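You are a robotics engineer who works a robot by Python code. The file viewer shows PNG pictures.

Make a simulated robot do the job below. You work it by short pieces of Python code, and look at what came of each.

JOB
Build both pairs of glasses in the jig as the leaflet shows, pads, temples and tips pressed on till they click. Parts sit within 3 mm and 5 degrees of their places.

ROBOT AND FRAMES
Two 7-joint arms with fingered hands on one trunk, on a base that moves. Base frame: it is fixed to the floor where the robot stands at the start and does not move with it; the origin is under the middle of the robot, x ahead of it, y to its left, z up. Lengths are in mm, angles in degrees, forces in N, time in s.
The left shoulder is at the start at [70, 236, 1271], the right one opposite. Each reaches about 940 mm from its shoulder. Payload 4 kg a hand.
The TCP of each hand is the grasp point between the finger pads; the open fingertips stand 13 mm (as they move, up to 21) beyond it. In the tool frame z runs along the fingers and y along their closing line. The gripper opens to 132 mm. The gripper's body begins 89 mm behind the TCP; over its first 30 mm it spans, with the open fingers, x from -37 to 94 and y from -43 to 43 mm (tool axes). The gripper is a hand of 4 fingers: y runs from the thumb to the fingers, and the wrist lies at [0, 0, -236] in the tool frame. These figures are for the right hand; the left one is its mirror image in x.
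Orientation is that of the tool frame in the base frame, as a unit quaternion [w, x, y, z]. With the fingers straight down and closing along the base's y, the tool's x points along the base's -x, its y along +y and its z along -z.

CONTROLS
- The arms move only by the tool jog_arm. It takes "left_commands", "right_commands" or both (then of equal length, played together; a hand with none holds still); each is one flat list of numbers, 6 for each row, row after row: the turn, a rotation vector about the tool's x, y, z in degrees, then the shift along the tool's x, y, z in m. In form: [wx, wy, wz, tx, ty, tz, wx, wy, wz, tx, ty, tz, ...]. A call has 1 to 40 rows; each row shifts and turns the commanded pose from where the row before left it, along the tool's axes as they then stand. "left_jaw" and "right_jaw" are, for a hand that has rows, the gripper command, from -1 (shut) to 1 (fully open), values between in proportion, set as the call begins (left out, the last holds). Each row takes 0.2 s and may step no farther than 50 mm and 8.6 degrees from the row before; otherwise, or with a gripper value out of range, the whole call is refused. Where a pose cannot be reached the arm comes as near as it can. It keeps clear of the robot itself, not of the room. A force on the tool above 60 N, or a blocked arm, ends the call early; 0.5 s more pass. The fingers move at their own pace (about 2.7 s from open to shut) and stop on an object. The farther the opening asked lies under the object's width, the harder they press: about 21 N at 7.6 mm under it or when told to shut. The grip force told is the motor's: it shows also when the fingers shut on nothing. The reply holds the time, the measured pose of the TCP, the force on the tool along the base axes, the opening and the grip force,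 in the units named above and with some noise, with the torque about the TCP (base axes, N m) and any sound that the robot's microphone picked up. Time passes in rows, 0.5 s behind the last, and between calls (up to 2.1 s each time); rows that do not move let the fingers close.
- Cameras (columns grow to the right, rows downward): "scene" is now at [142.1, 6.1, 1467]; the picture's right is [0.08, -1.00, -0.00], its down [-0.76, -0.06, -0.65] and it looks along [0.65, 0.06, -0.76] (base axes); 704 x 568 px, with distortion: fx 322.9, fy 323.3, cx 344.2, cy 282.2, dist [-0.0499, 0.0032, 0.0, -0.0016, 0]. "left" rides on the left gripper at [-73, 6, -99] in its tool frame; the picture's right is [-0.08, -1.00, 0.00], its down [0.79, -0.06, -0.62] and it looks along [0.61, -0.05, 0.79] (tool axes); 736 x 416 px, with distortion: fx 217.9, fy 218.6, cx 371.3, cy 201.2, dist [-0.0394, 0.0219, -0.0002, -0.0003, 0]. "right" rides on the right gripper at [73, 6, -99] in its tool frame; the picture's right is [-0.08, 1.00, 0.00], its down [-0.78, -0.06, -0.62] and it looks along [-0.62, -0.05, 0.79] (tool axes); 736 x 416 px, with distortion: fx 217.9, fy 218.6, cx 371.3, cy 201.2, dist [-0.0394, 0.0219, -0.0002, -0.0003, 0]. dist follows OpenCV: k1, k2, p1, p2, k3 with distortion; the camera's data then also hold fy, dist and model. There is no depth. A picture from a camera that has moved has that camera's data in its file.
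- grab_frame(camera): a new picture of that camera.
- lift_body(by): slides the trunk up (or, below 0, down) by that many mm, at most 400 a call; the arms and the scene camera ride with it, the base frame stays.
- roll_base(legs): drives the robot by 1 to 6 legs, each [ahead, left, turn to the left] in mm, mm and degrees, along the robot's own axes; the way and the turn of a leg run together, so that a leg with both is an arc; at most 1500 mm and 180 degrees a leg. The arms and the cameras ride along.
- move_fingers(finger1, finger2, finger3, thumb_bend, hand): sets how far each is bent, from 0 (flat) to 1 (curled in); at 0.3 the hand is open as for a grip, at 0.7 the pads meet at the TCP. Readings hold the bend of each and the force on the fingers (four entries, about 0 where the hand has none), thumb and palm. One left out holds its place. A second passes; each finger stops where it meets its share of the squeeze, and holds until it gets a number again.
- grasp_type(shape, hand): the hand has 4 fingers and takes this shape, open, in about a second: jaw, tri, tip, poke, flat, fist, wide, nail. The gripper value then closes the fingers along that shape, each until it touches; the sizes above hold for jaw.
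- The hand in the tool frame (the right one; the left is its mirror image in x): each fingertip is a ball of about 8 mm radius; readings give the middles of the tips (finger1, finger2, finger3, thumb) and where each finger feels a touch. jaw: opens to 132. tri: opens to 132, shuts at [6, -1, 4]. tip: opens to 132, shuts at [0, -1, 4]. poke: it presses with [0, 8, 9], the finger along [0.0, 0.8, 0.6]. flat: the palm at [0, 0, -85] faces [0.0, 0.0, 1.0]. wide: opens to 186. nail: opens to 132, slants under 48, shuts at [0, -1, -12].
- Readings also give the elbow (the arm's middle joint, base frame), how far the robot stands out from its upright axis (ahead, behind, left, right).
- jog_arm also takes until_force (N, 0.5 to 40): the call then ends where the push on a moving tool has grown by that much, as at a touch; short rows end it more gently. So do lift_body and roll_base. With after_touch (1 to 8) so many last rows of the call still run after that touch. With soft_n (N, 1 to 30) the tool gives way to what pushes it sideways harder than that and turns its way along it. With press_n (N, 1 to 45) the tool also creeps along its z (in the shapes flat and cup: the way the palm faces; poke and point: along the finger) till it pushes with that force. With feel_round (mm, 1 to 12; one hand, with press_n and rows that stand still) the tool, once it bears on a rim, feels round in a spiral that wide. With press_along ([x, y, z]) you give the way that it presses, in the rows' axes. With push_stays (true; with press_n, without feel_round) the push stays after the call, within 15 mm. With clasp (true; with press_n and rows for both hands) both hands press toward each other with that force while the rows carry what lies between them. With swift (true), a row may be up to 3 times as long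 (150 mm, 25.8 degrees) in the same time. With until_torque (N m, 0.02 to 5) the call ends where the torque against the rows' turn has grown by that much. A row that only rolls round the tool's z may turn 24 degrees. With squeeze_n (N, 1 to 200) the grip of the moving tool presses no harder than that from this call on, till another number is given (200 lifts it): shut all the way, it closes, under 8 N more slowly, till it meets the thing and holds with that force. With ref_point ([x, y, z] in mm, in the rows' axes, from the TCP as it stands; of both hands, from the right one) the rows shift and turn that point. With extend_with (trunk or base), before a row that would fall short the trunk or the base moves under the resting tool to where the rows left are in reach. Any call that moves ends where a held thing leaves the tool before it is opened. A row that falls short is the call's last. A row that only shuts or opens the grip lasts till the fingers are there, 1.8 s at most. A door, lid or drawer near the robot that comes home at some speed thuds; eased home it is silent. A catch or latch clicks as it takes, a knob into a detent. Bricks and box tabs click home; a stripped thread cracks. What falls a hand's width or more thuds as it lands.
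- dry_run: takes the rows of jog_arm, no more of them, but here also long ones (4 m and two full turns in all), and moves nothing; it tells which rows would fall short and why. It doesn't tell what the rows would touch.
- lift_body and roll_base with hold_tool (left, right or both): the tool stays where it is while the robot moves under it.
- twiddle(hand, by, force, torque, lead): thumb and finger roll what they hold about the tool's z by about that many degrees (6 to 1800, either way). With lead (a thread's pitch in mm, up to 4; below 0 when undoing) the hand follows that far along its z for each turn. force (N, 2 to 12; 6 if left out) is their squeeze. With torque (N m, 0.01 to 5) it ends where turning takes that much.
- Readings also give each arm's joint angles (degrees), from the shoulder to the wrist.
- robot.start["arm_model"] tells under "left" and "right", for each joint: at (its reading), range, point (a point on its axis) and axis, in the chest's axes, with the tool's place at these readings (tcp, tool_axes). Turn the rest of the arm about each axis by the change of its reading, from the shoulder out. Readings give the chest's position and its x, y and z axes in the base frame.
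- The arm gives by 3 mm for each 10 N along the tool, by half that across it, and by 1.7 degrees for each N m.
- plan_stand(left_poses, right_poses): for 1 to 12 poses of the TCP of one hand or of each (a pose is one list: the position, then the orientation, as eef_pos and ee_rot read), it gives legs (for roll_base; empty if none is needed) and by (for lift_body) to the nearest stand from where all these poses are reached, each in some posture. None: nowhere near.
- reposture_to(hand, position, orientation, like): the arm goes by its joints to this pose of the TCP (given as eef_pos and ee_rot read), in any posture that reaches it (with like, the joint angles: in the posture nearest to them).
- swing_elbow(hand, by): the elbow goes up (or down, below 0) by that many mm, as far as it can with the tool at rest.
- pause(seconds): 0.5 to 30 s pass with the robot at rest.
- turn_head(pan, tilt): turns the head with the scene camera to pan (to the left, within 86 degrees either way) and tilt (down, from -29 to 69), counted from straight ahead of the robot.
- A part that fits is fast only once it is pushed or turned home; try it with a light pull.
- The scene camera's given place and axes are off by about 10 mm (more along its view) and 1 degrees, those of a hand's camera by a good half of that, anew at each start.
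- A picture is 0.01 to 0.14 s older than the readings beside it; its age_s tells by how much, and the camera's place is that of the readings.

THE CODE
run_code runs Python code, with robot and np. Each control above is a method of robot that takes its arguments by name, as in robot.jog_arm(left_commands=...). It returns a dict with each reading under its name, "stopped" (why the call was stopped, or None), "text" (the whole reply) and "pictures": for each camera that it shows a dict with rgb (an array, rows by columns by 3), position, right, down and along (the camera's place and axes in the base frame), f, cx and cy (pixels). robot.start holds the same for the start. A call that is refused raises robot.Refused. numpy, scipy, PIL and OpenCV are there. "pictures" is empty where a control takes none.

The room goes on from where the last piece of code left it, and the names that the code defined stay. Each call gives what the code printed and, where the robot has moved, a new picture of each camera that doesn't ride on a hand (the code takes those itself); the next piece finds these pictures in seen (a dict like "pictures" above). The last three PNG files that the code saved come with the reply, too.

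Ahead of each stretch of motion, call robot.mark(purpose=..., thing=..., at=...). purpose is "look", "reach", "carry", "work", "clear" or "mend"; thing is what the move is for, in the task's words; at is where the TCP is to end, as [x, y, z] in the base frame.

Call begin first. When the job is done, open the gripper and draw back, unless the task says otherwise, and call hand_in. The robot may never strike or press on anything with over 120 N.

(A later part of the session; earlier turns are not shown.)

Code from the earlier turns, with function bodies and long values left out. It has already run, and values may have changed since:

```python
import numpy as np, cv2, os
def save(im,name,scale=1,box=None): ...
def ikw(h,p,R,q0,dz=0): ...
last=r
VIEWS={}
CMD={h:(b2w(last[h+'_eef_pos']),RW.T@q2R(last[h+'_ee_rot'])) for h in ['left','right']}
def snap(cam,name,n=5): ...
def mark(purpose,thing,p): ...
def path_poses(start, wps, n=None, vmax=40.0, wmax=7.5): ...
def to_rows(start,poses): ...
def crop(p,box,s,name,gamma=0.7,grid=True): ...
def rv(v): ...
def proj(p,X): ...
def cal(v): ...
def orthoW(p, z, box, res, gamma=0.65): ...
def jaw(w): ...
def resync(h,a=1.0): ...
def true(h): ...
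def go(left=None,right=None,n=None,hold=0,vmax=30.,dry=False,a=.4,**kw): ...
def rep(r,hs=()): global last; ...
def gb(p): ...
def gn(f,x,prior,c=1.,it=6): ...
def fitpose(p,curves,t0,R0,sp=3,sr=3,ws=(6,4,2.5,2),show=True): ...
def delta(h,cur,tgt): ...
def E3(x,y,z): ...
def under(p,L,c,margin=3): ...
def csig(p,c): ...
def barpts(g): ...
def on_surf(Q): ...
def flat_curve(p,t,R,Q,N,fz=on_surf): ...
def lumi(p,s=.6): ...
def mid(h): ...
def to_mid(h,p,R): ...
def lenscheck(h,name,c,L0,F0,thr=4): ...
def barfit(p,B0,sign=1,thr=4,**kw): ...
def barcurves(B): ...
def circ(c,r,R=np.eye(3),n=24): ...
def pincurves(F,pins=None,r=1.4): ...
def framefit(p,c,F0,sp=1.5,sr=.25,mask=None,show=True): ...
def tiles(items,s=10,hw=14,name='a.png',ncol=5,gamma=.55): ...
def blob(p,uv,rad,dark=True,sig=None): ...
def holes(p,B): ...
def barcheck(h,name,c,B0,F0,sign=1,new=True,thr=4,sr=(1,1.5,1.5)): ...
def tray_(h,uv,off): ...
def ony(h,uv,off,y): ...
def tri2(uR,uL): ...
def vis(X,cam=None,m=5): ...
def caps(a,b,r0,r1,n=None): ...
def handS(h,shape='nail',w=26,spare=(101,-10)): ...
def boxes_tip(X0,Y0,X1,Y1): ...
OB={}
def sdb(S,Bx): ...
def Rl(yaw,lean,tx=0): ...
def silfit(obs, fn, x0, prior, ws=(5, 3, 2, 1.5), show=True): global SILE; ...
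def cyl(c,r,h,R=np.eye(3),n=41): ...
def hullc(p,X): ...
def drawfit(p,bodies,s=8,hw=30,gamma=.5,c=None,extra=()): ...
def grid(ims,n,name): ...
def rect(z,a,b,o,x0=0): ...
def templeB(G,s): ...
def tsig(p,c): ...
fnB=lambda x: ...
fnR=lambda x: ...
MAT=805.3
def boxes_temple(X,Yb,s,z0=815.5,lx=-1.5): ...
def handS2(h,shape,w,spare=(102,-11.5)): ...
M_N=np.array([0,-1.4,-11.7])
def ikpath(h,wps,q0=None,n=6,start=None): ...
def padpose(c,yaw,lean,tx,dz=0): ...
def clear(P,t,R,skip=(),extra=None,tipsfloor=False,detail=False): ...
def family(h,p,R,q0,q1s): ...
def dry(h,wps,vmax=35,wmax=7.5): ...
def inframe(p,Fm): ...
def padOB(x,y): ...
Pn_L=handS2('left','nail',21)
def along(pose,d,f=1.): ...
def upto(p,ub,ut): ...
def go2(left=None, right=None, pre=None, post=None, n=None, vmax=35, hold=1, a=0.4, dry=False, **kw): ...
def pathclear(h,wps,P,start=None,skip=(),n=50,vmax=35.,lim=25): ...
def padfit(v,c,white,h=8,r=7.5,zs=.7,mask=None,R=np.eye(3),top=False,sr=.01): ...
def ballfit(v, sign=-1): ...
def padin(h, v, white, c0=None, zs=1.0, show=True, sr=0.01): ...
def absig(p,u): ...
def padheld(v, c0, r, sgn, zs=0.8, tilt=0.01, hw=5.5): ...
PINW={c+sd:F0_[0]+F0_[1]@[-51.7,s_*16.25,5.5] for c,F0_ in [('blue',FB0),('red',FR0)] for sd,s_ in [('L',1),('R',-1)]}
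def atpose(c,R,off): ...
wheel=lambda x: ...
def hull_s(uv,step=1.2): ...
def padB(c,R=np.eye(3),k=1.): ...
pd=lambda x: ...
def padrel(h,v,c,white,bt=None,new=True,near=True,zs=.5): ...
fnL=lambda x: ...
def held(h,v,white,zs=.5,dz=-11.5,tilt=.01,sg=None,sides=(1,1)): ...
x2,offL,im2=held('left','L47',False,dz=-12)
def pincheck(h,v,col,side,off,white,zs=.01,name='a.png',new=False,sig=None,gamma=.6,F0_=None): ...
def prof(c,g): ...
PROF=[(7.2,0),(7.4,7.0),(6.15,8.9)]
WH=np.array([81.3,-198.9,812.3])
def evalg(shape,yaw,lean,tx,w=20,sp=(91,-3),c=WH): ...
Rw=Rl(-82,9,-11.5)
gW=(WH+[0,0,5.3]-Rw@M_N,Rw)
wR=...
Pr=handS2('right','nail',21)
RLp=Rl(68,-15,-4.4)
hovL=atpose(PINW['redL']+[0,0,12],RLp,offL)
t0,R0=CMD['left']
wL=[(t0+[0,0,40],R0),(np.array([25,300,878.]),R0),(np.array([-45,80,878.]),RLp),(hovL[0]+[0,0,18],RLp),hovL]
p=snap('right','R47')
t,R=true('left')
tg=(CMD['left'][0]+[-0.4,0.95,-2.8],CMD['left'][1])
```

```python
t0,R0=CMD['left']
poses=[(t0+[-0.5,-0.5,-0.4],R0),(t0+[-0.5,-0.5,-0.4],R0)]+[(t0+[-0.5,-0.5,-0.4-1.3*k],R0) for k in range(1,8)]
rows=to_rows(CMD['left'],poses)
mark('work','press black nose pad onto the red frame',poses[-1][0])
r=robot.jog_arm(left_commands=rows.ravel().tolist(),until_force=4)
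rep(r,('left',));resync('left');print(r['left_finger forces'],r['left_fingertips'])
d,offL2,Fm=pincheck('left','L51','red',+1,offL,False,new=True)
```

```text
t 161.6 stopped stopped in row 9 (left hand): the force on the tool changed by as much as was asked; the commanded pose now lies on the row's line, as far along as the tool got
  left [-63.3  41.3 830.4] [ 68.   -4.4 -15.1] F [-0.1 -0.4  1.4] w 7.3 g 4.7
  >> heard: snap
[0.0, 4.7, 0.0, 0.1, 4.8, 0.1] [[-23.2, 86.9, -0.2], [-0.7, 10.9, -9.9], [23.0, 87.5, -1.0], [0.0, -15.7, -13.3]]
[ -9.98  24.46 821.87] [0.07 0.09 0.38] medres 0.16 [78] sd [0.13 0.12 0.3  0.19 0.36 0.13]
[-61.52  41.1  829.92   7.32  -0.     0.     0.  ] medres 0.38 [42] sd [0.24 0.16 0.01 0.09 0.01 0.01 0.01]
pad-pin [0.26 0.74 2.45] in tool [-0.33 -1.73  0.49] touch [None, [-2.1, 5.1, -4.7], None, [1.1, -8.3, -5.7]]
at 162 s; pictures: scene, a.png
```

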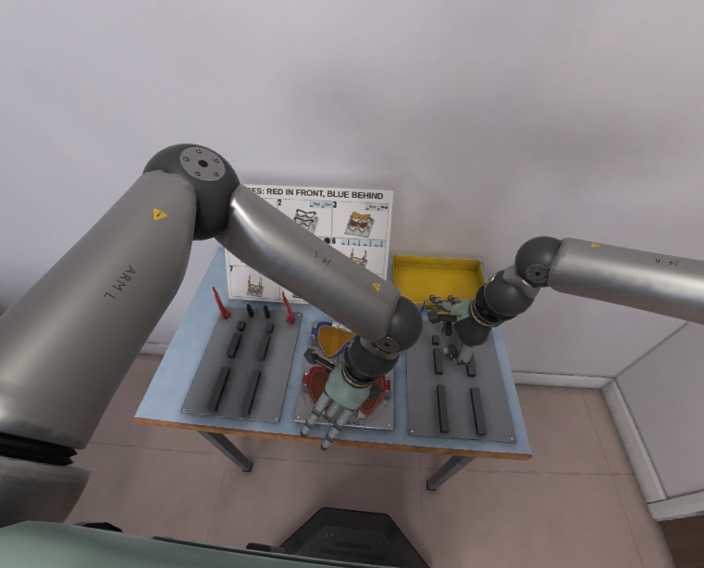

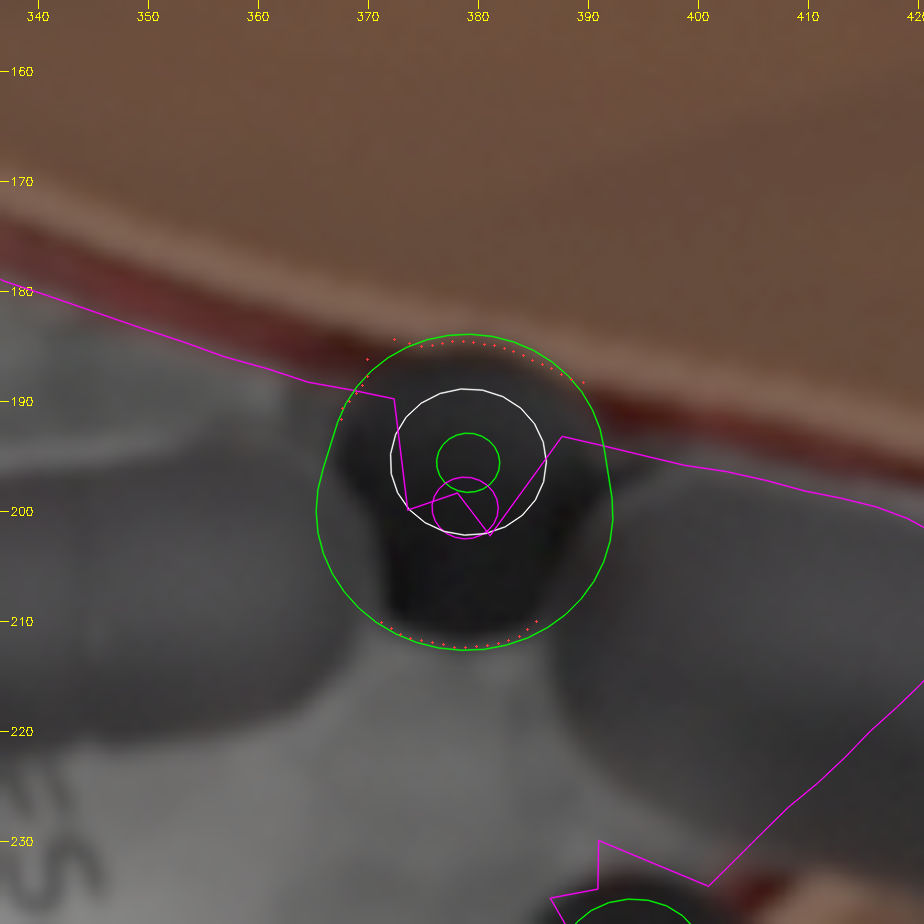

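```python
OB['padRL']=[[-61.3-7.5,-61.3+7.5,41-7.5,41+7.5,827,839]]
snap('right','R48',10);p=cal('R48')
print(p['position'],p['tool'][0])
x=silfit([(p,lumi(p),1.5,lambda q,Nn,X:Nn[:,1]>-.6)],wheel,[*WH,12.8,0],[3,3,.3,10,3],ws=(5,3,2,1.5))
a=drawfit(p,wheel(x),14,30,.7)
u=np.round(proj(p,WH)[0]).astype(int)
b=crop(p,[u[0]-30,u[1]-30,u[0]+30,u[1]+30],14,None,1.0)
save(np.hstack([a,b]),'a.png')
print(PROF)
```

```text
[  61.7 -140.9  956.6] [  83.1 -196.3  850.9]
[  81.14 -198.45  812.3    10.62    0.57] medres 0.32 [41] sd [0.19 0.35 0.3  3.5  2.88]
[(7.2, 0), (7.4, 7.0), (6.15, 8.9)]
at 162 s; pictures: a.png
```

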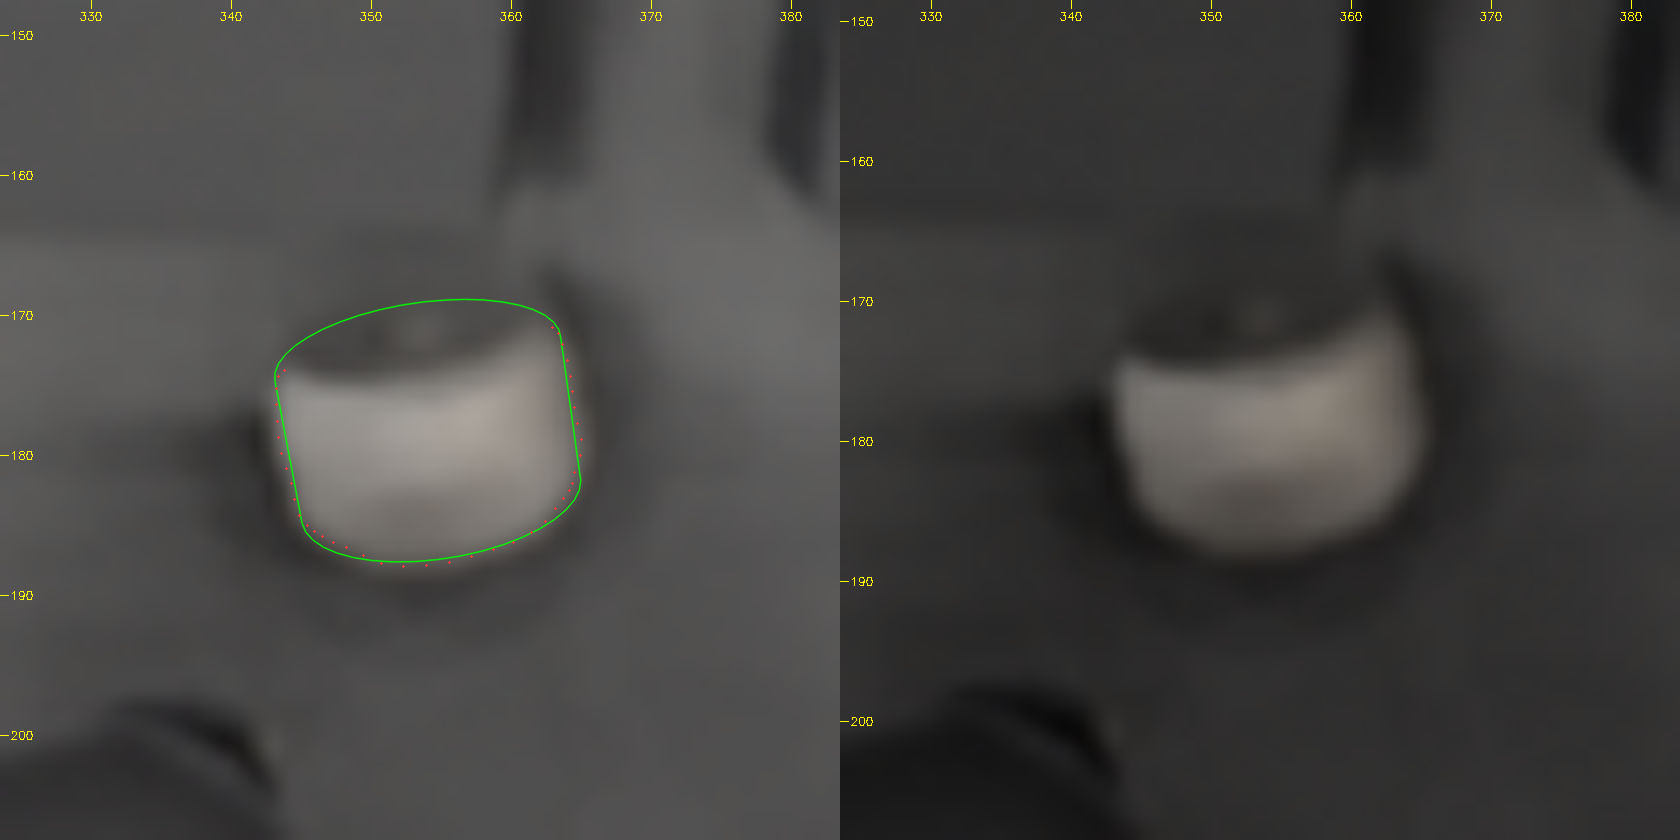

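```python
WH=np.array([81.2,-198.6,812.3])
t0,R0=CMD['left']
wL=[(t0+[0,0,35],R0),(np.array([-45,110,920.]),Rl(95,-8,-2)),(np.array([20,250,975.]),Rl(145,-3,0)),(np.array([85,310,990.]),Rl(175,0,0))]
Pl=handS2('left','nail',19)
pathclear('left',wL,Pl,skip=['padRL']);ikpath('left',wL)
for yaw in [-82,-80]:
  for lean in [7,9,12]:
    print(yaw,lean,evalg('nail',yaw,lean,-11.5,c=WH))
print(last['right_fingertips'], ballfit('R48'))
```

```text
left clear: {'padRR': (9.6, 'tipT', 0), 'red': (11.6, 'tipT', 0)}
[-63.  41. 865.] [ 68.   -4.4 -15.1] q [ 103.   -1. -123.  109.  -70.    5.   -6.] err 0.0 margin 14
[-45. 110. 920.] [95. -2. -8.] q [ 109.   20. -121.  118.  -69.    8.    8.] err 0.0 margin 15
[ 20. 250. 975.] [145.  -0.  -3.] q [ 116.   45. -123.  112.  -74.   13.   28.] err 0.0 margin 10
[ 85. 310. 990.] [175.  -0.   0.] q [ 116.   47. -123.   97.  -75.   15.   42.] err 0.0 margin 9
-82 7 (np.float64(5.4), {'fix': (2.2, 'tipF'), 'ear': (7.3, 'spare'), 'temple': (26.8, 'spare'), 'fixS': (18.5, 'spare')})
-82 9 (np.float64(5.6), {'fix': (2.2, 'tipF'), 'ear': (6.4, 'spare'), 'temple': (27.7, 'spare'), 'fixS': (18.5, 'spare')})
-82 12 (np.float64(5.8), {'fix': (2.2, 'tipF'), 'ear': (4.7, 'spare'), 'fixS': (18.3, 'spare')})
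-80 7 (np.float64(5.4), {'fix': (1.6, 'tipF'), 'ear': (5.7, 'spare'), 'temple': (24.3, 'spare'), 'fixS': (18.3, 'spare')})
-80 9 (np.float64(5.6), {'fix': (1.6, 'tipF'), 'ear': (6.0, 'spare'), 'temple': (25.2, 'spare'), 'fixS': (18.2, 'spare')})
-80 12 (np.float64(5.8), {'fix': (1.6, 'tipF'), 'ear': (6.4, 'spare'), 'temple': (26.3, 'spare'), 'fixS': (18.1, 'spare')})
[[23.3, 102.0, -11.6], [0.2, 17.6, -10.8], [-22.4, 102.3, -11.9], [0.2, -21.0, -11.7]] [[  0.5  18.8 -10.8]
 [ -0.2 -18.7 -11.7]]
at 162 s; pictures: none, as the robot has not moved
```

```python
gW=(WH+[0,0,5.5]-Rw@M_N,Rw);print(M_N,gW[0])
hv=(gW[0]+[0,0,13],Rw)
mark('mend','fallen white nose pad (left hand lets go and draws back)',hv[0])
r=go2(left=wL,right=hv,pre={'left':2},n={'right':6},vmax=35,hold=1,left_jaw=jaw(19))
snap('right','R49',8);p=cal('R49');t,R=p['tool']
x=silfit([(p,lumi(p),1.5,lambda q,Nn,X:Nn[:,1]>-.6)],wheel,[*WH,11,0],[3,3,.3,5,1],ws=(5,3,2,1.5))
bt=ballfit('R49');B=t+bt@R.T;print(bt,B-x[:3],(B-x[:3]).mean(0))
save(drawfit(p,wheel(x),8,60,.7),'a.png')
```

```text
[  0.   -1.4 -11.7] [  84.6 -196.3  806.8]
rows {'left': 20, 'right': 6} every row is in reach
t 166.8 stopped None
  err [-1.   0.7 -1.7] [ 0.  -0.3  0.1]
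  left [ 84.  310.7 988.3] [175.   -0.3   0.1] F [-0.  -0.8  0. ] w 18.1 g 0.0 ff [0.1, 0.0, 0.1, 0.0, 0.0, 0.0] q [ 116.   49. -123.   98.  -74.   15.   42.]
    tips [  0.5  17.7  -9.7  -0.9 -18.8 -11.9] W [  83.   293.1  998.1   84.7  329.6 1000.1] spare [102.2 -12.1 103.3 -12.2]
  err [ 0.1  0.9 -1.4] [ 0.2 -0.1 -0.3]
  right [  84.7 -195.4  818.4] [-81.8 -11.6   8.7] F [-0.4 -0.4  0.5] w 20.4 g 0.1 ff [0.0, 0.1, 0.1, 0.0, 0.0, 0.0] q [  84.   43. -109.  101.  -53.  -11.  135.]
    tips [  0.2  17.6 -10.8   0.2 -21.  -11.7] W [  99.8 -194.7  832.4   62.2 -200.2  825.5] spare [102.  -11.6 102.3 -11.9]
[  81.86 -197.74  812.32   10.66    0.11] medres 0.27 [51] sd [0.16 0.25 0.3  2.66 0.99]
[[  0.1  18.8 -10.8]
 [ -0.8 -19.2 -11.7]] [[ 19.1   3.2  20.3]
 [-17.7  -3.2  13.4]] [ 0.7 -0.  16.9]
at 167 s; pictures: scene, a.png
```

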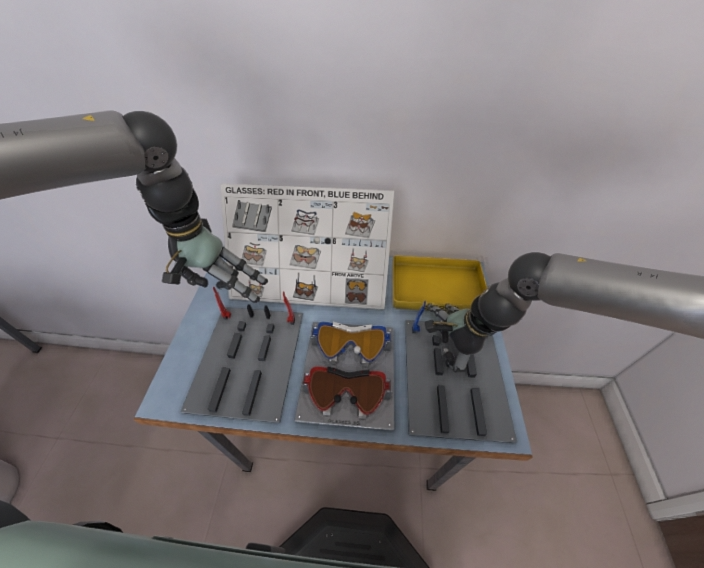

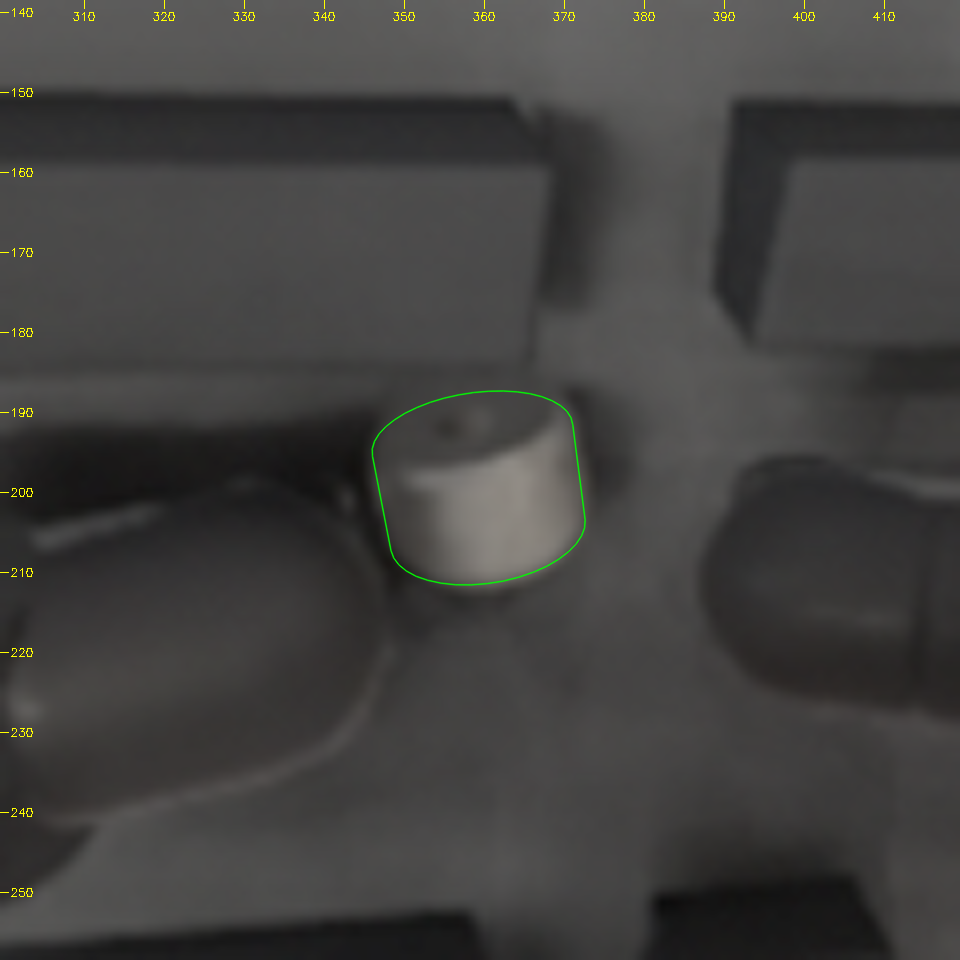

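```python
t0,R0=CMD['right']
poses=[(t0+[-1.4,0,-2.5],R0),(t0+[-1.5,0,-5],R0)]+[(t0+[-1.5,0,-5-1.4*k],R0) for k in range(1,8)]
rows=to_rows(CMD['right'],poses)
mark('mend','fallen white nose pad',poses[-3][0])
r=robot.jog_arm(right_commands=rows.ravel().tolist(),until_force=1.8)
rep(r,('right',));resync('right');print(r['right_finger forces'],r['right_fingertips'],r.get('right_touch'))
snap('right','R50',8);p=cal('R50');t,R=p['tool']
x=silfit([(p,lumi(p),1.2,lambda q,Nn,X:Nn[:,1]>-.6)],wheel,[*WH,11,0],[3,3,.3,5,1],ws=(5,3,2,1.5))
bt=ballfit('R50');B=t+bt@R.T;print(bt,B-x[:3],(B-x[:3]).mean(0))
save(drawfit(p,wheel(x),8,60,.6),'a.png')
```

```text
t 169.1 stopped stopped in row 9 (right hand): the force on the tool changed by as much as was asked; the commanded pose now lies on the row's line, as far along as the tool got
  right [  82.2 -194.4  807.2] [-81.8 -11.6   8.7] F [0.2 0.7 0. ] w 20.6 g 0.0
[0.0, 0.0, 0.1, 0.0, 0.2, 0.1] [[23.3, 102.0, -11.6], [0.2, 17.6, -10.8], [-22.4, 102.3, -11.9], [0.0, -20.7, -12.4]] None
[  81.42 -196.98  812.32   12.91    0.1 ] medres 0.31 [53] sd [0.15 0.26 0.3  2.54 0.99]
[[  0.   19.1 -10.8]
 [ -0.3 -18.9 -12.4]] [[ 17.5   3.4   9.2]
 [-19.6  -2.5   3. ]] [-1.1  0.4  6.1]
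at 169 s; pictures: scene, a.png
```

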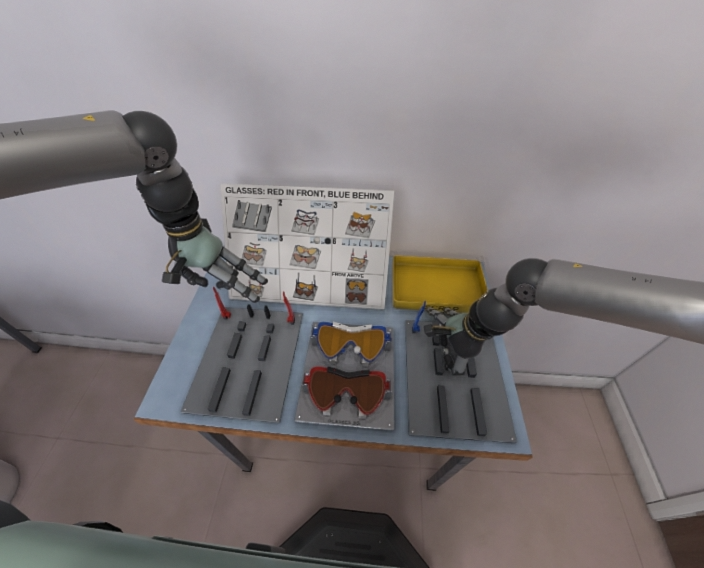

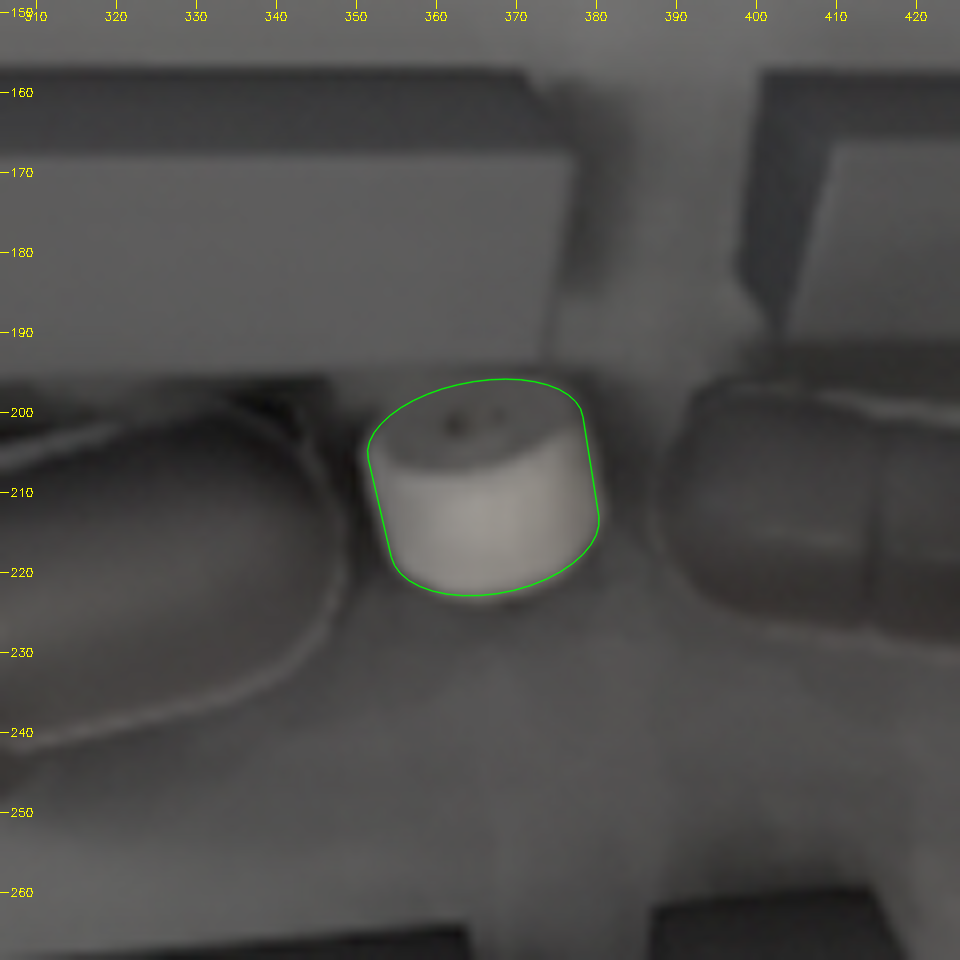

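```python
t,R=true('right')
for sp in [(102,-11.5),(91,-3),(85,0),(78,4)]:
    P_=handS2('right','nail',12,sp);print(sp,[clear({'spare':P_['spare']},t+[0,0,d],R,detail=True)[:2] for d in [-1.5,15,35]])
mark('mend','pinch the fallen white nose pad',t+[0,0,-1])
r=robot.jog_arm(right_commands=[0]*6*4,press_n=2.5,press_along=[float(v) for v in R.T@[0,0,-1]])
rep(r,('right',));resync('right');print(r['right_finger forces'],r['right_fingertips'],r.get('right_touch'))
snap('right','R51',8);p=cal('R51');t,R=p['tool']
x=silfit([(p,lumi(p),1.2,lambda q,Nn,X:Nn[:,1]>-.6)],wheel,[*WH,11,0],[3,3,.3,5,1],ws=(5,3,2,1.5))
bt=ballfit('R51');B=t+bt@R.T;print(bt,B-x[:3],(B-x[:3]).mean(0))
save(drawfit(p,wheel(x),8,60,.6),'a.png')
```

```text
(102, -11.5) [[(7.3, 'eW1', 'spare'), (9.5, 'eW2', 'spare')], [(11.7, 'scrap', 'spare'), (12.5, 'eW1', 'spare')], [(20.3, 'scrap', 'spare'), (25.0, 'tBlueL', 'spare')]]
(91, -3) [[(5.6, 'eW1', 'spare'), (8.4, 'eW2', 'spare')], [(7.6, 'eW1', 'spare'), (14.1, 'eW2', 'spare')], [(17.4, 'eW1', 'spare'), (22.5, 'scrap', 'spare')]]
(85, 0) [[(4.6, 'eW1', 'spare'), (5.8, 'mat', 'spare')], [(5.0, 'eW1', 'spare'), (13.0, 'eW2', 'spare')], [(12.3, 'eW1', 'spare'), (21.3, 'eW2', 'spare')]]
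(78, 4) [[(0.5, 'mat', 'spare'), (4.0, 'eW1', 'spare')], [(4.0, 'eW1', 'spare'), (12.0, 'eW2', 'spare')], [(7.0, 'eW1', 'spare'), (18.3, 'eW2', 'spare')]]
t 170.0 stopped None
  right [  82.1 -195.7  806.4] [-81.8 -11.5   8.7] F [-0.8  1.1  3. ] w 20.5 g 0.0
[0.0, 0.0, 0.0, 0.0, 3.4, 0.0] [[23.3, 102.0, -11.6], [0.2, 17.6, -10.8], [-22.4, 102.3, -11.9], [-0.2, -18.9, -13.1]] [None, None, None, [-5.7, -20.9, -4.1]]
[  81.41 -197.69  812.34   11.64    0.12] medres 0.25 [55] sd [0.14 0.25 0.29 2.42 0.99]
[[  0.   19.1 -10.8]
 [  0.  -18.5 -13.1]] [[ 17.3   2.7   8.3]
 [-19.6  -2.9   3.1]] [-1.1 -0.1  5.7]
at 170 s; pictures: scene, a.png
```

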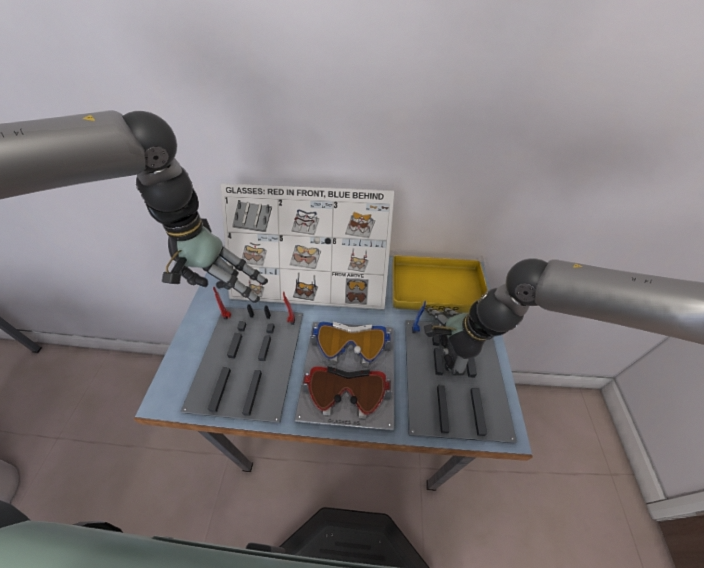

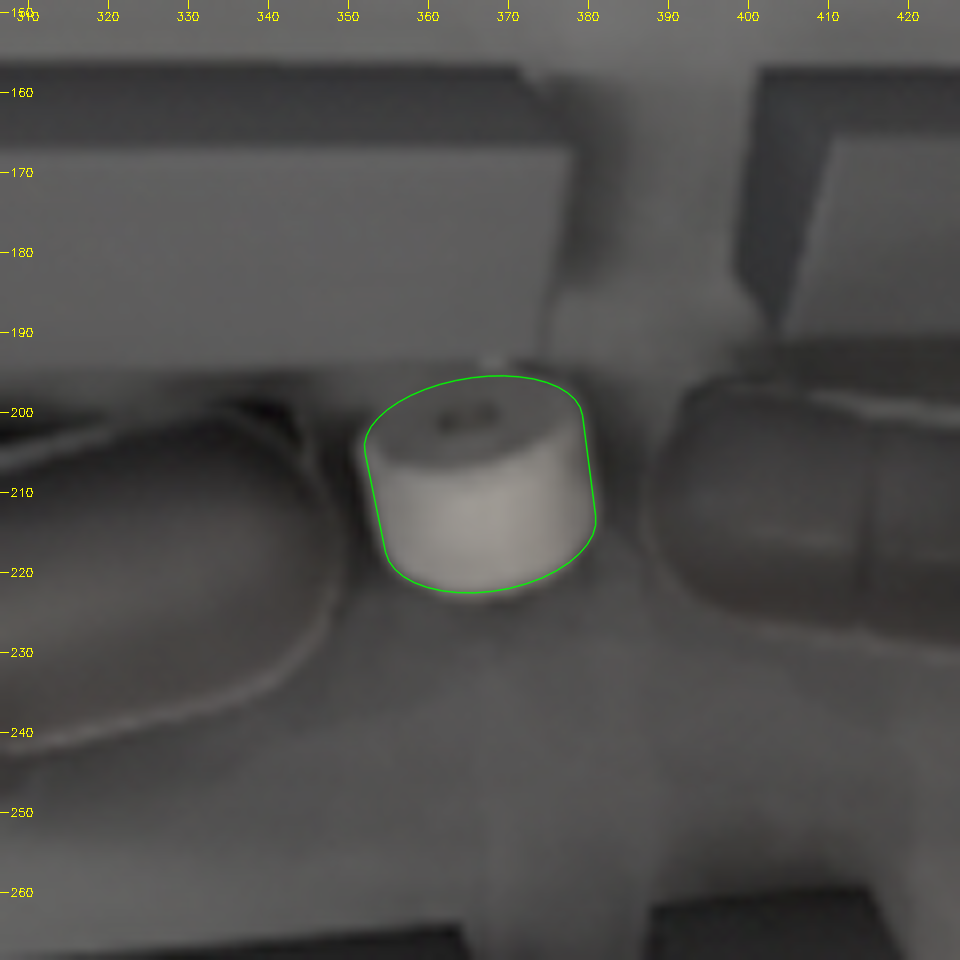

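```python
r=robot.jog_arm(right_commands=[0]*6*6,right_jaw=jaw(3),squeeze_n=4,press_n=2,press_along=[float(v) for v in R.T@[0,0,-1]])
rep(r,('right',));resync('right');print(r['right_finger forces'],r['right_fingertips'],r.get('right_touch'))
snap('right','R52',8);p=cal('R52');t,R=p['tool']
x=silfit([(p,lumi(p),1.2,lambda q,Nn,X:Nn[:,1]>.6)],wheel,[*WH,11,0],[3,3,.3,5,1],ws=(5,3,2,1.5))
bt=ballfit('R52');B=t+bt@R.T;print(bt,B-x[:3],(B-x[:3]).mean(0))
save(drawfit(p,wheel(x),8,60,.6),'a.png')
```

```text
t 172.1 stopped None
  right [  82.7 -195.3  804.9] [-81.8 -11.6   8.7] F [ 1.1 -1.6  1.7] w 9.7 g 3.3
[0.1, 3.8, 0.0, 0.1, 2.8, 0.1] [[22.9, 87.8, -0.8], [0.2, 11.8, -11.5], [-23.1, 88.3, -1.8], [0.5, -15.1, -13.0]] [None, [-1.1, 6.4, -8.7], None, [-1.5, -7.3, -11.2]]
[  81.21 -197.16  812.29   11.5     0.03] medres 0.17 [20] sd [0.6  0.28 0.3  4.81 1.  ]
[[  0.6  12.9 -11.5]
 [  0.  -14.2 -13. ]] [[ 11.8   2.2   6.4]
 [-14.6  -2.4   2.3]] [-1.4 -0.1  4.4]
at 172 s; pictures: scene, a.png
```

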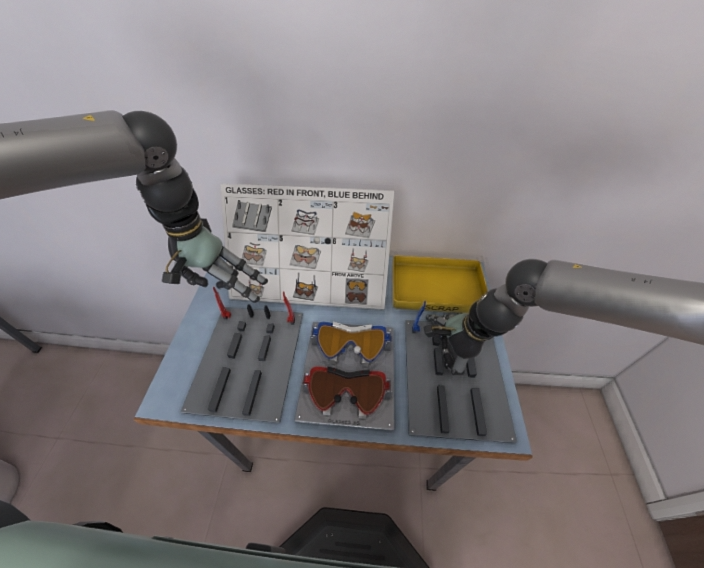

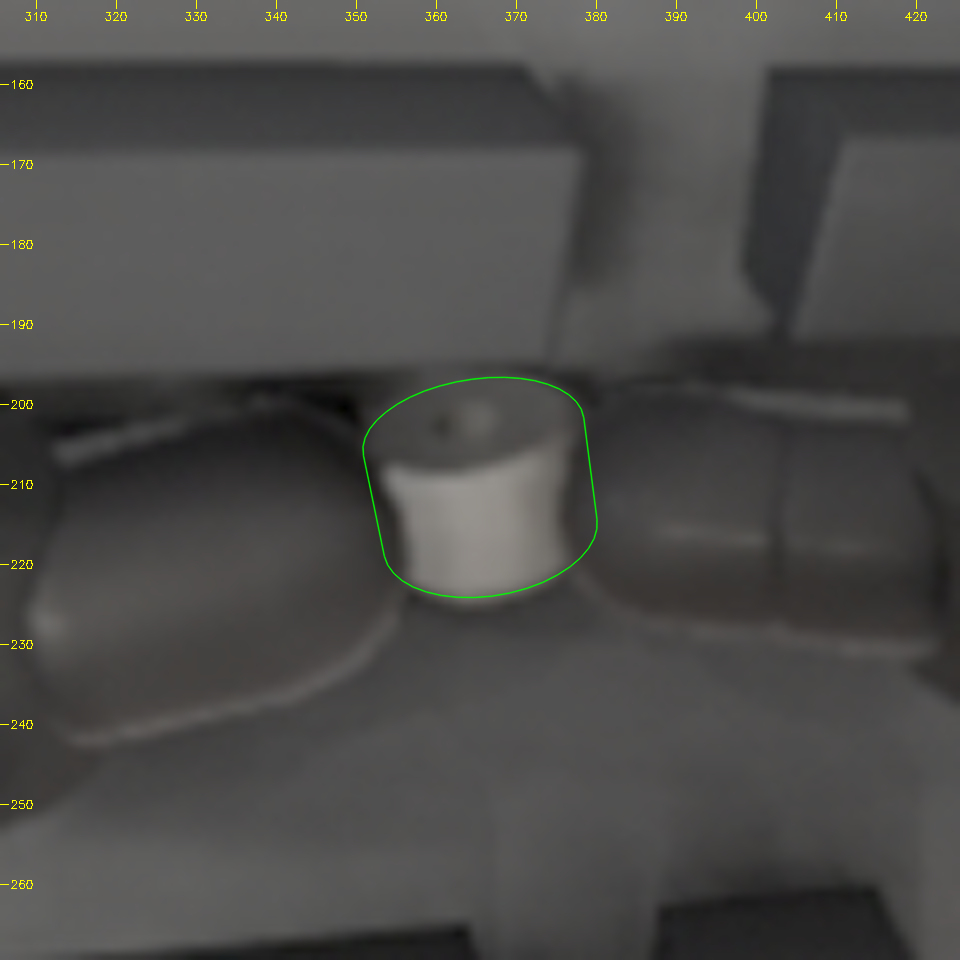

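```python
t,R=true('right')
offW=R.T@(np.array(x[:3])-p['tool'][0]);Rpad=R.T@rv([0,0,x[3]]);print(offW)
nH=R.T@(rv([0,0,x[3]])@[0,1,0]);print('hole normal in tool',nH)
Pc=handS2('right','nail',10,(87,-1));Po=handS2('right','nail',22)
ptsP=(wheel(np.r_[0,0,0,x[3],0])[0])@R+offW
def relpose(c,yaw,lean,tx,gap=1.):
    R_=Rl(yaw,lean,tx);t_=np.array([c[0],c[1],0.])-R_@offW*[1,1,0];t_[2]=MAT+gap-(ptsP@R_.T)[:,2].min();return t_,R_
q=np.array(last['right_joint angles'])
for yaw in [-40,-25,-10,0]:
  for lean,tx in [(-36,-12),(-40,-14)]:
    P_=relpose((15,-303),yaw,lean,tx,1.5)
    T=np.array(last['right_fingertips'])
    qq=q
    for pp,RR in path_poses((t+[0,0,50],R),[(P_[0]+[0,0,30],P_[1]),P_],16): qq,e,m=ikw('right',pp,RR,qq)
    print(yaw,lean,tx,P_[0],'n',P_[1]@nH,'ballz',(P_[0]+T@P_[1].T)[:,2]-MAT,qq.round(),round(e,1),round(m),'\n   ',clear(Pc,*P_,skip=['wheel'],tipsfloor=True,detail=True)[:3],clear(Po,*P_,skip=['wheel'],tipsfloor=True,detail=True)[:3])
print(Pc['tipF'],Pc['tipT'])
```

```text
[-0.5 -0.2 -7.8]
hole normal in tool [ 1.  -0.1  0.1]
-40 -36 -12 [  19.2 -304.5  808.4] n [-0.5  0.5 -0.7] ballz [ 8.8 14.5 36.2 10. ] [ 50.  55. -84. 121. -67. -70.  96.] 0.0 17 
    [(0.5, 'mat', 'spare'), (4.7, 'trayB', 'spare'), (49.2, 'eW2', 'spare')] [(-0.8, 'mat', 'tipT'), (5.0, 'trayB', 'finger'), (44.5, 'eW2', 'spare')]
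-40 -40 -14 [  19.6 -304.7  808.6] n [-0.4  0.5 -0.7] ballz [10.9 14.6 40.4  9. ] [ 43.  58. -81. 122. -44. -77.  76.] 0.0 22 
    [(-1.3, 'mat', 'thumb'), (4.7, 'trayB', 'spare'), (50.6, 'eW2', 'spare')] [(-2.8, 'mat', 'thumb'), (5.4, 'trayB', 'finger'), (47.3, 'eW2', 'spare')]
-25 -36 -12 [  19.4 -303.3  808.4] n [-0.6  0.4 -0.7] ballz [ 8.8 14.5 36.2 10. ] [ 33.  67. -72. 124. -23. -61.  40.] 0.0 20 
    [(0.5, 'mat', 'spare'), (5.8, 'trayB', 'finger'), (62.6, 'eW2', 'spare')] [(-0.8, 'mat', 'tipT'), (2.3, 'trayB', 'finger'), (64.0, 'eW2', 'spare')]
-25 -40 -14 [  19.9 -303.4  808.6] n [-0.6  0.4 -0.7] ballz [10.9 14.6 40.4  9. ] [ 26.  67. -73. 125.   2. -63.  20.] 0.0 19 
    [(-1.3, 'mat', 'thumb'), (2.6, 'trayB', 'cam'), (63.8, 'eW2', 'spare')] [(-2.8, 'mat', 'thumb'), (2.6, 'trayB', 'cam'), (66.2, 'eW2', 'spare')]
-10 -36 -12 [  19.4 -302.2  808.4] n [-0.7  0.2 -0.7] ballz [ 8.8 14.5 36.2 10. ] [ 26.  72. -67. 124. -16. -47.  21.] 0.0 20 
    [(0.5, 'mat', 'spare'), (2.3, 'trayB', 'spare'), (82.0, 'eW2', 'spare')] [(-0.8, 'mat', 'tipT'), (4.2, 'trayB', 'finger'), (87.7, 'eW1', 'spare')]
-10 -40 -14 [  19.8 -302.1  808.6] n [-0.6  0.2 -0.7] ballz [10.9 14.6 40.4  9. ] [ 21.  72. -67. 124.  -2. -46.  12.] 0.0 20 
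    [(-1.3, 'mat', 'thumb'), (2.0, 'trayB', 'spare'), (82.8, 'eW2', 'spare')] [(-2.8, 'mat', 'thumb'), (5.2, 'trayB', 'finger'), (89.8, 'eW1', 'spare')]
0 -36 -12 [  19.1 -301.4  808.4] n [-0.7  0.1 -0.7] ballz [ 8.8 14.5 36.2 10. ] [ 25.  74. -65. 122. -17. -37.  13.] 0.0 22 
    [(-0.8, 'trayB', 'spare'), (0.5, 'mat', 'spare'), (96.7, 'eW2', 'spare')] [(-0.8, 'mat', 'tipT'), (1.6, 'trayB', 'finger'), (99.0, 'leaflet', 'tipF')]
0 -40 -14 [  19.6 -301.3  808.6] n [-0.7  0.1 -0.7] ballz [10.9 14.6 40.4  9. ] [ 20.  75. -65. 122.  -5. -35.   7.] 0.0 22 
    [(-1.3, 'mat', 'thumb'), (-0.9, 'trayB', 'spare'), (97.1, 'eW2', 'spare')] [(-2.8, 'mat', 'thumb'), (1.8, 'trayB', 'finger'), (99.0, 'leaflet', 'tipF')]
[[  0.   12.7 -11.    8.3]
 [  0.   16.8 -12.6   8.4]
 [  0.   20.8 -14.2   8.6]
 [  0.   24.9 -15.8   8.7]
 [  0.   28.9 -17.4   8.9]
 [  0.   33.  -19.    9. ]] [[  0.  -15.5 -12.5   9.3]
 [  0.  -20.1 -14.1   9.6]
 [  0.  -24.8 -15.8   9.8]
 [  0.  -29.4 -17.4  10.1]
 [  0.  -34.  -19.   10.3]]
at 172 s; pictures: none, as the robot has not moved
```

```python
res=[]
for yaw in [-50,-45,-40,-35,-30]:
  for c in [(10,-303),(14,-303),(10,-307),(14,-307),(18,-307)]:
    P_=relpose(c,yaw,-35,-12,2.8)
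    a=clear(Pc,*P_,skip=['wheel','mat'],detail=True)[0];b=clear(Po,*P_,skip=['wheel','mat'],detail=True)[0]
    cm=clear({'cam':Pc['cam']},*P_,skip=['wheel'],detail=True)[0]
    qq=q
    for pp,RR in path_poses((t+[0,0,50],R),[(P_[0]+[0,0,30],P_[1]),P_],16): qq,e,m=ikw('right',pp,RR,qq)
    print(yaw,c,a,b,cm,qq.round(),round(e,1),round(m))
print(clear(Pc,*P_,skip=['wheel','trayB'],tipsfloor=True),clear(Po,*P_,skip=['wheel','trayB'],tipsfloor=True))
print(Pc['cam'][[0,-1]])
im=orthoW(cal('R47'),MAT,(-40,170,-345,-160),.25);save(im,'a.png')
```

```text
-50 (10, -303) (-1.2, 'trayB', 'spare') (8.9, 'trayB', 'finger') (17.4, 'trayB', 'cam') [  82.   39. -122.  118.  -79.  -56.  143.] 0.0 5
-50 (14, -303) (-1.2, 'trayB', 'spare') (8.9, 'trayB', 'finger') (17.4, 'trayB', 'cam') [  81.   39. -121.  118.  -79.  -56.  141.] 0.0 5
-50 (10, -307) (-4.8, 'trayB', 'spare') (7.8, 'trayB', 'spare') (20.1, 'trayB', 'cam') [  81.   40. -121.  118.  -79.  -57.  141.] 0.0 5
-50 (14, -307) (-4.8, 'trayB', 'spare') (7.8, 'trayB', 'spare') (20.1, 'trayB', 'cam') [  80.   40. -120.  118.  -78.  -57.  139.] 0.0 6
-50 (18, -307) (-4.8, 'trayB', 'spare') (7.8, 'trayB', 'spare') (20.1, 'trayB', 'cam') [  80.   41. -119.  117.  -78.  -57.  138.] 0.0 6
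-45 (10, -303) (2.4, 'trayB', 'spare') (7.3, 'trayB', 'finger') (18.8, 'trayB', 'cam') [  74.   46. -111.  120.  -76.  -62.  126.] 0.0 8
-45 (14, -303) (2.4, 'trayB', 'spare') (7.3, 'trayB', 'finger') (18.8, 'trayB', 'cam') [  73.   47. -110.  119.  -76.  -62.  125.] 0.0 8
-45 (10, -307) (-1.4, 'trayB', 'spare') (10.3, 'trayB', 'spare') (16.0, 'trayB', 'cam') [  72.   48. -109.  120.  -75.  -63.  124.] 0.0 9
-45 (14, -307) (-1.4, 'trayB', 'spare') (10.3, 'trayB', 'spare') (16.0, 'trayB', 'cam') [  71.   48. -108.  119.  -75.  -62.  122.] 0.0 9
-45 (18, -307) (-1.4, 'trayB', 'spare') (10.3, 'trayB', 'spare') (16.0, 'trayB', 'cam') [  71.   49. -107.  119.  -74.  -62.  121.] 0.0 10
-40 (10, -303) (5.3, 'trayB', 'spare') (6.0, 'trayB', 'finger') (13.5, 'trayB', 'cam') [ 54.  56. -88. 121. -67. -68.  99.] 0.0 17
-40 (14, -303) (5.3, 'trayB', 'spare') (6.0, 'trayB', 'finger') (13.4, 'trayB', 'cam') [ 54.  55. -87. 121. -67. -67.  98.] 0.0 17
-40 (10, -307) (1.6, 'trayB', 'spare') (9.2, 'trayB', 'finger') (11.5, 'trayB', 'cam') [ 51.  57. -85. 122. -65. -68.  95.] 0.0 19
-40 (14, -307) (1.6, 'trayB', 'spare') (9.2, 'trayB', 'finger') (11.4, 'trayB', 'cam') [ 52.  57. -85. 121. -65. -68.  94.] 0.0 19
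-40 (18, -307) (1.6, 'trayB', 'spare') (9.2, 'trayB', 'finger') (11.4, 'trayB', 'cam') [ 52.  56. -85. 120. -65. -67.  94.] 0.0 19
-35 (10, -303) (7.2, 'trayB', 'spare') (4.9, 'trayB', 'finger') (11.1, 'trayB', 'cam') [ 43.  61. -78. 123. -49. -68.  73.] 0.0 21
-35 (14, -303) (7.2, 'trayB', 'spare') (4.9, 'trayB', 'finger') (10.0, 'trayB', 'cam') [ 44.  61. -78. 123. -50. -67.  73.] 0.0 21
-35 (10, -307) (3.7, 'trayB', 'spare') (8.0, 'trayB', 'finger') (10.3, 'trayB', 'cam') [ 43.  62. -78. 124. -48. -67.  71.] 0.0 20
-35 (14, -307) (3.7, 'trayB', 'spare') (8.0, 'trayB', 'finger') (9.2, 'trayB', 'cam') [ 43.  62. -77. 123. -48. -67.  71.] 0.0 21
-35 (18, -307) (3.7, 'trayB', 'spare') (8.0, 'trayB', 'finger') (8.7, 'trayB', 'cam') [ 43.  61. -77. 122. -48. -66.  71.] 0.0 22
-30 (10, -303) (7.5, 'trayB', 'finger') (4.1, 'trayB', 'finger') (11.6, 'trayB', 'cam') [ 38.  65. -75. 125. -35. -65.  55.] 0.0 19
-30 (14, -303) (7.2, 'trayB', 'finger') (4.1, 'trayB', 'finger') (9.7, 'trayB', 'cam') [ 38.  64. -75. 124. -36. -64.  56.] 0.0 20
-30 (10, -307) (5.0, 'trayB', 'spare') (7.0, 'trayB', 'finger') (11.0, 'trayB', 'cam') [ 37.  66. -74. 125. -34. -64.  54.] 0.0 19
-30 (14, -307) (5.0, 'trayB', 'spare') (7.0, 'trayB', 'finger') (9.0, 'trayB', 'cam') [ 38.  65. -74. 124. -35. -64.  55.] 0.0 20
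-30 (18, -307) (5.0, 'trayB', 'spare') (7.0, 'trayB', 'finger') (7.5, 'trayB', 'cam') [ 38.  65. -74. 123. -36. -63.  55.] 0.0 21
(1.9, 'mat', 'tipT') (0.6, 'mat', 'tipT')
[[  38.     6.  -106.     5. ]
 [  82.    10.  -106.    14.5]]
at 172 s; pictures: a.png
```

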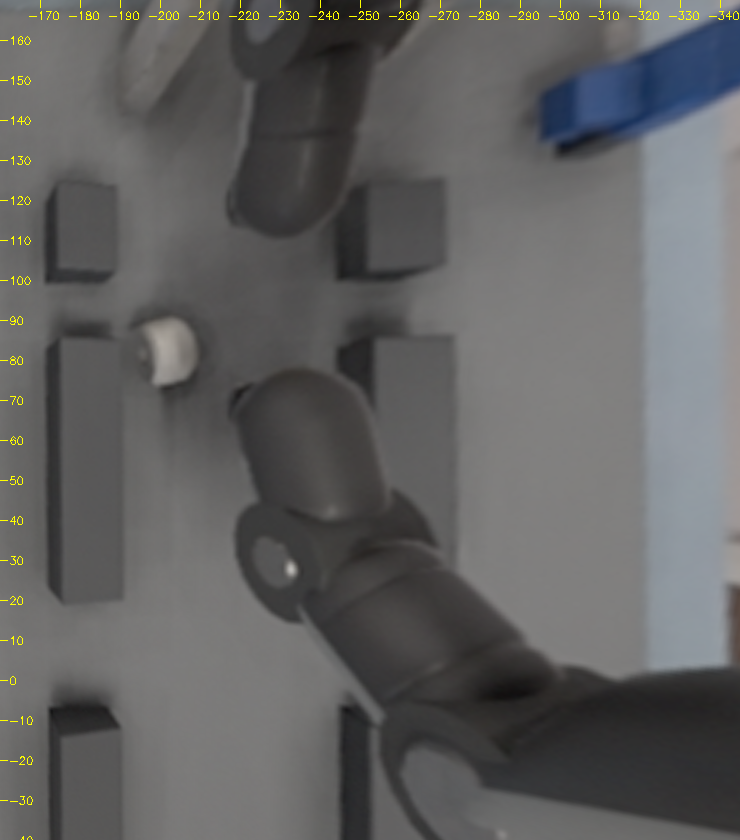

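```python
PL=relpose((11,-303),-35,-35,-12,3.0)
t0,R0=CMD['right']
wR=[(t0+[0,0,50],R0),(np.array([40,-255,868.]),Rl(-62,-10,-12)),(PL[0]+[0,0,40],PL[1]),(PL[0]+[0,0,7],PL[1])]
pathclear('right',wR,Pc,skip=['wheel'],n=80);ikpath('right',wR)
mark('mend','lay the fallen white nose pad hole-down',PL[0])
r=go(right=(t0+[0,0,16],R0),n=3,hold=0)
print(r.get('right_touch'))
snap('right','R53',6);p=cal('R53');t,R=p['tool']
save(np.hstack([crop(VIEWS['R52'],[335,180,400,245],10,None,.6),crop(p,[335,180,400,245],10,None,.6)]),'a.png')
```

```text
right clear: {'trayB': (2.3, 'tipF', 0), 'mat': (2.6, 'thumb', 0), 'eW1': (6.1, 'spare', 0), 'eW2': (7.5, 'spare', 0), 'scrap': (23.9, 'spare', 4), 'tBlueL': (21.5, 'spare', 15)}
[  83. -195.  855.] [-81.8 -11.6   8.7] q [ 78.  46. -94. 103. -65. -13. 134.] err 0.0 margin 19
[  40. -255.  868.] [-62. -12. -10.] q [  90.   48. -109.  117.  -70.  -24.  130.] err 0.0 margin 14
[  15. -304.  850.] [-35. -12. -35.] q [ 69.  58. -99. 128. -69. -62. 102.] err 0.0 margin 15
[  15. -304.  817.] [-35. -12. -35.] q [ 37.  60. -69. 124. -54. -68.  73.] err 0.0 margin 20
t 173.0 stopped None
  err [-0.8 -1.1 -1.3] [-0.1 -0.  -0. ]
  right [  81.9 -196.4  819.6] [-81.9 -11.6   8.7] F [0.5 0.2 0.4] M [  8.   35.1 -10. ] w 9.4 g 3.7 ff [0.0, 2.5, 0.0, 0.0, 2.7, 0.1] q [  84.   44. -108.  102.  -54.  -12.  135.]
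    tips [ -0.4  11.5 -10.8   0.5 -15.1 -13. ] W [  91.2 -197.1  832.3   64.9 -200.3  829.2] spare [87.8 -0.8 86.4 -0.6]
[None, [-1.4, 6.4, -8.2], None, [-0.7, -8.5, -9.7]]
at 173 s; pictures: scene, a.png
```

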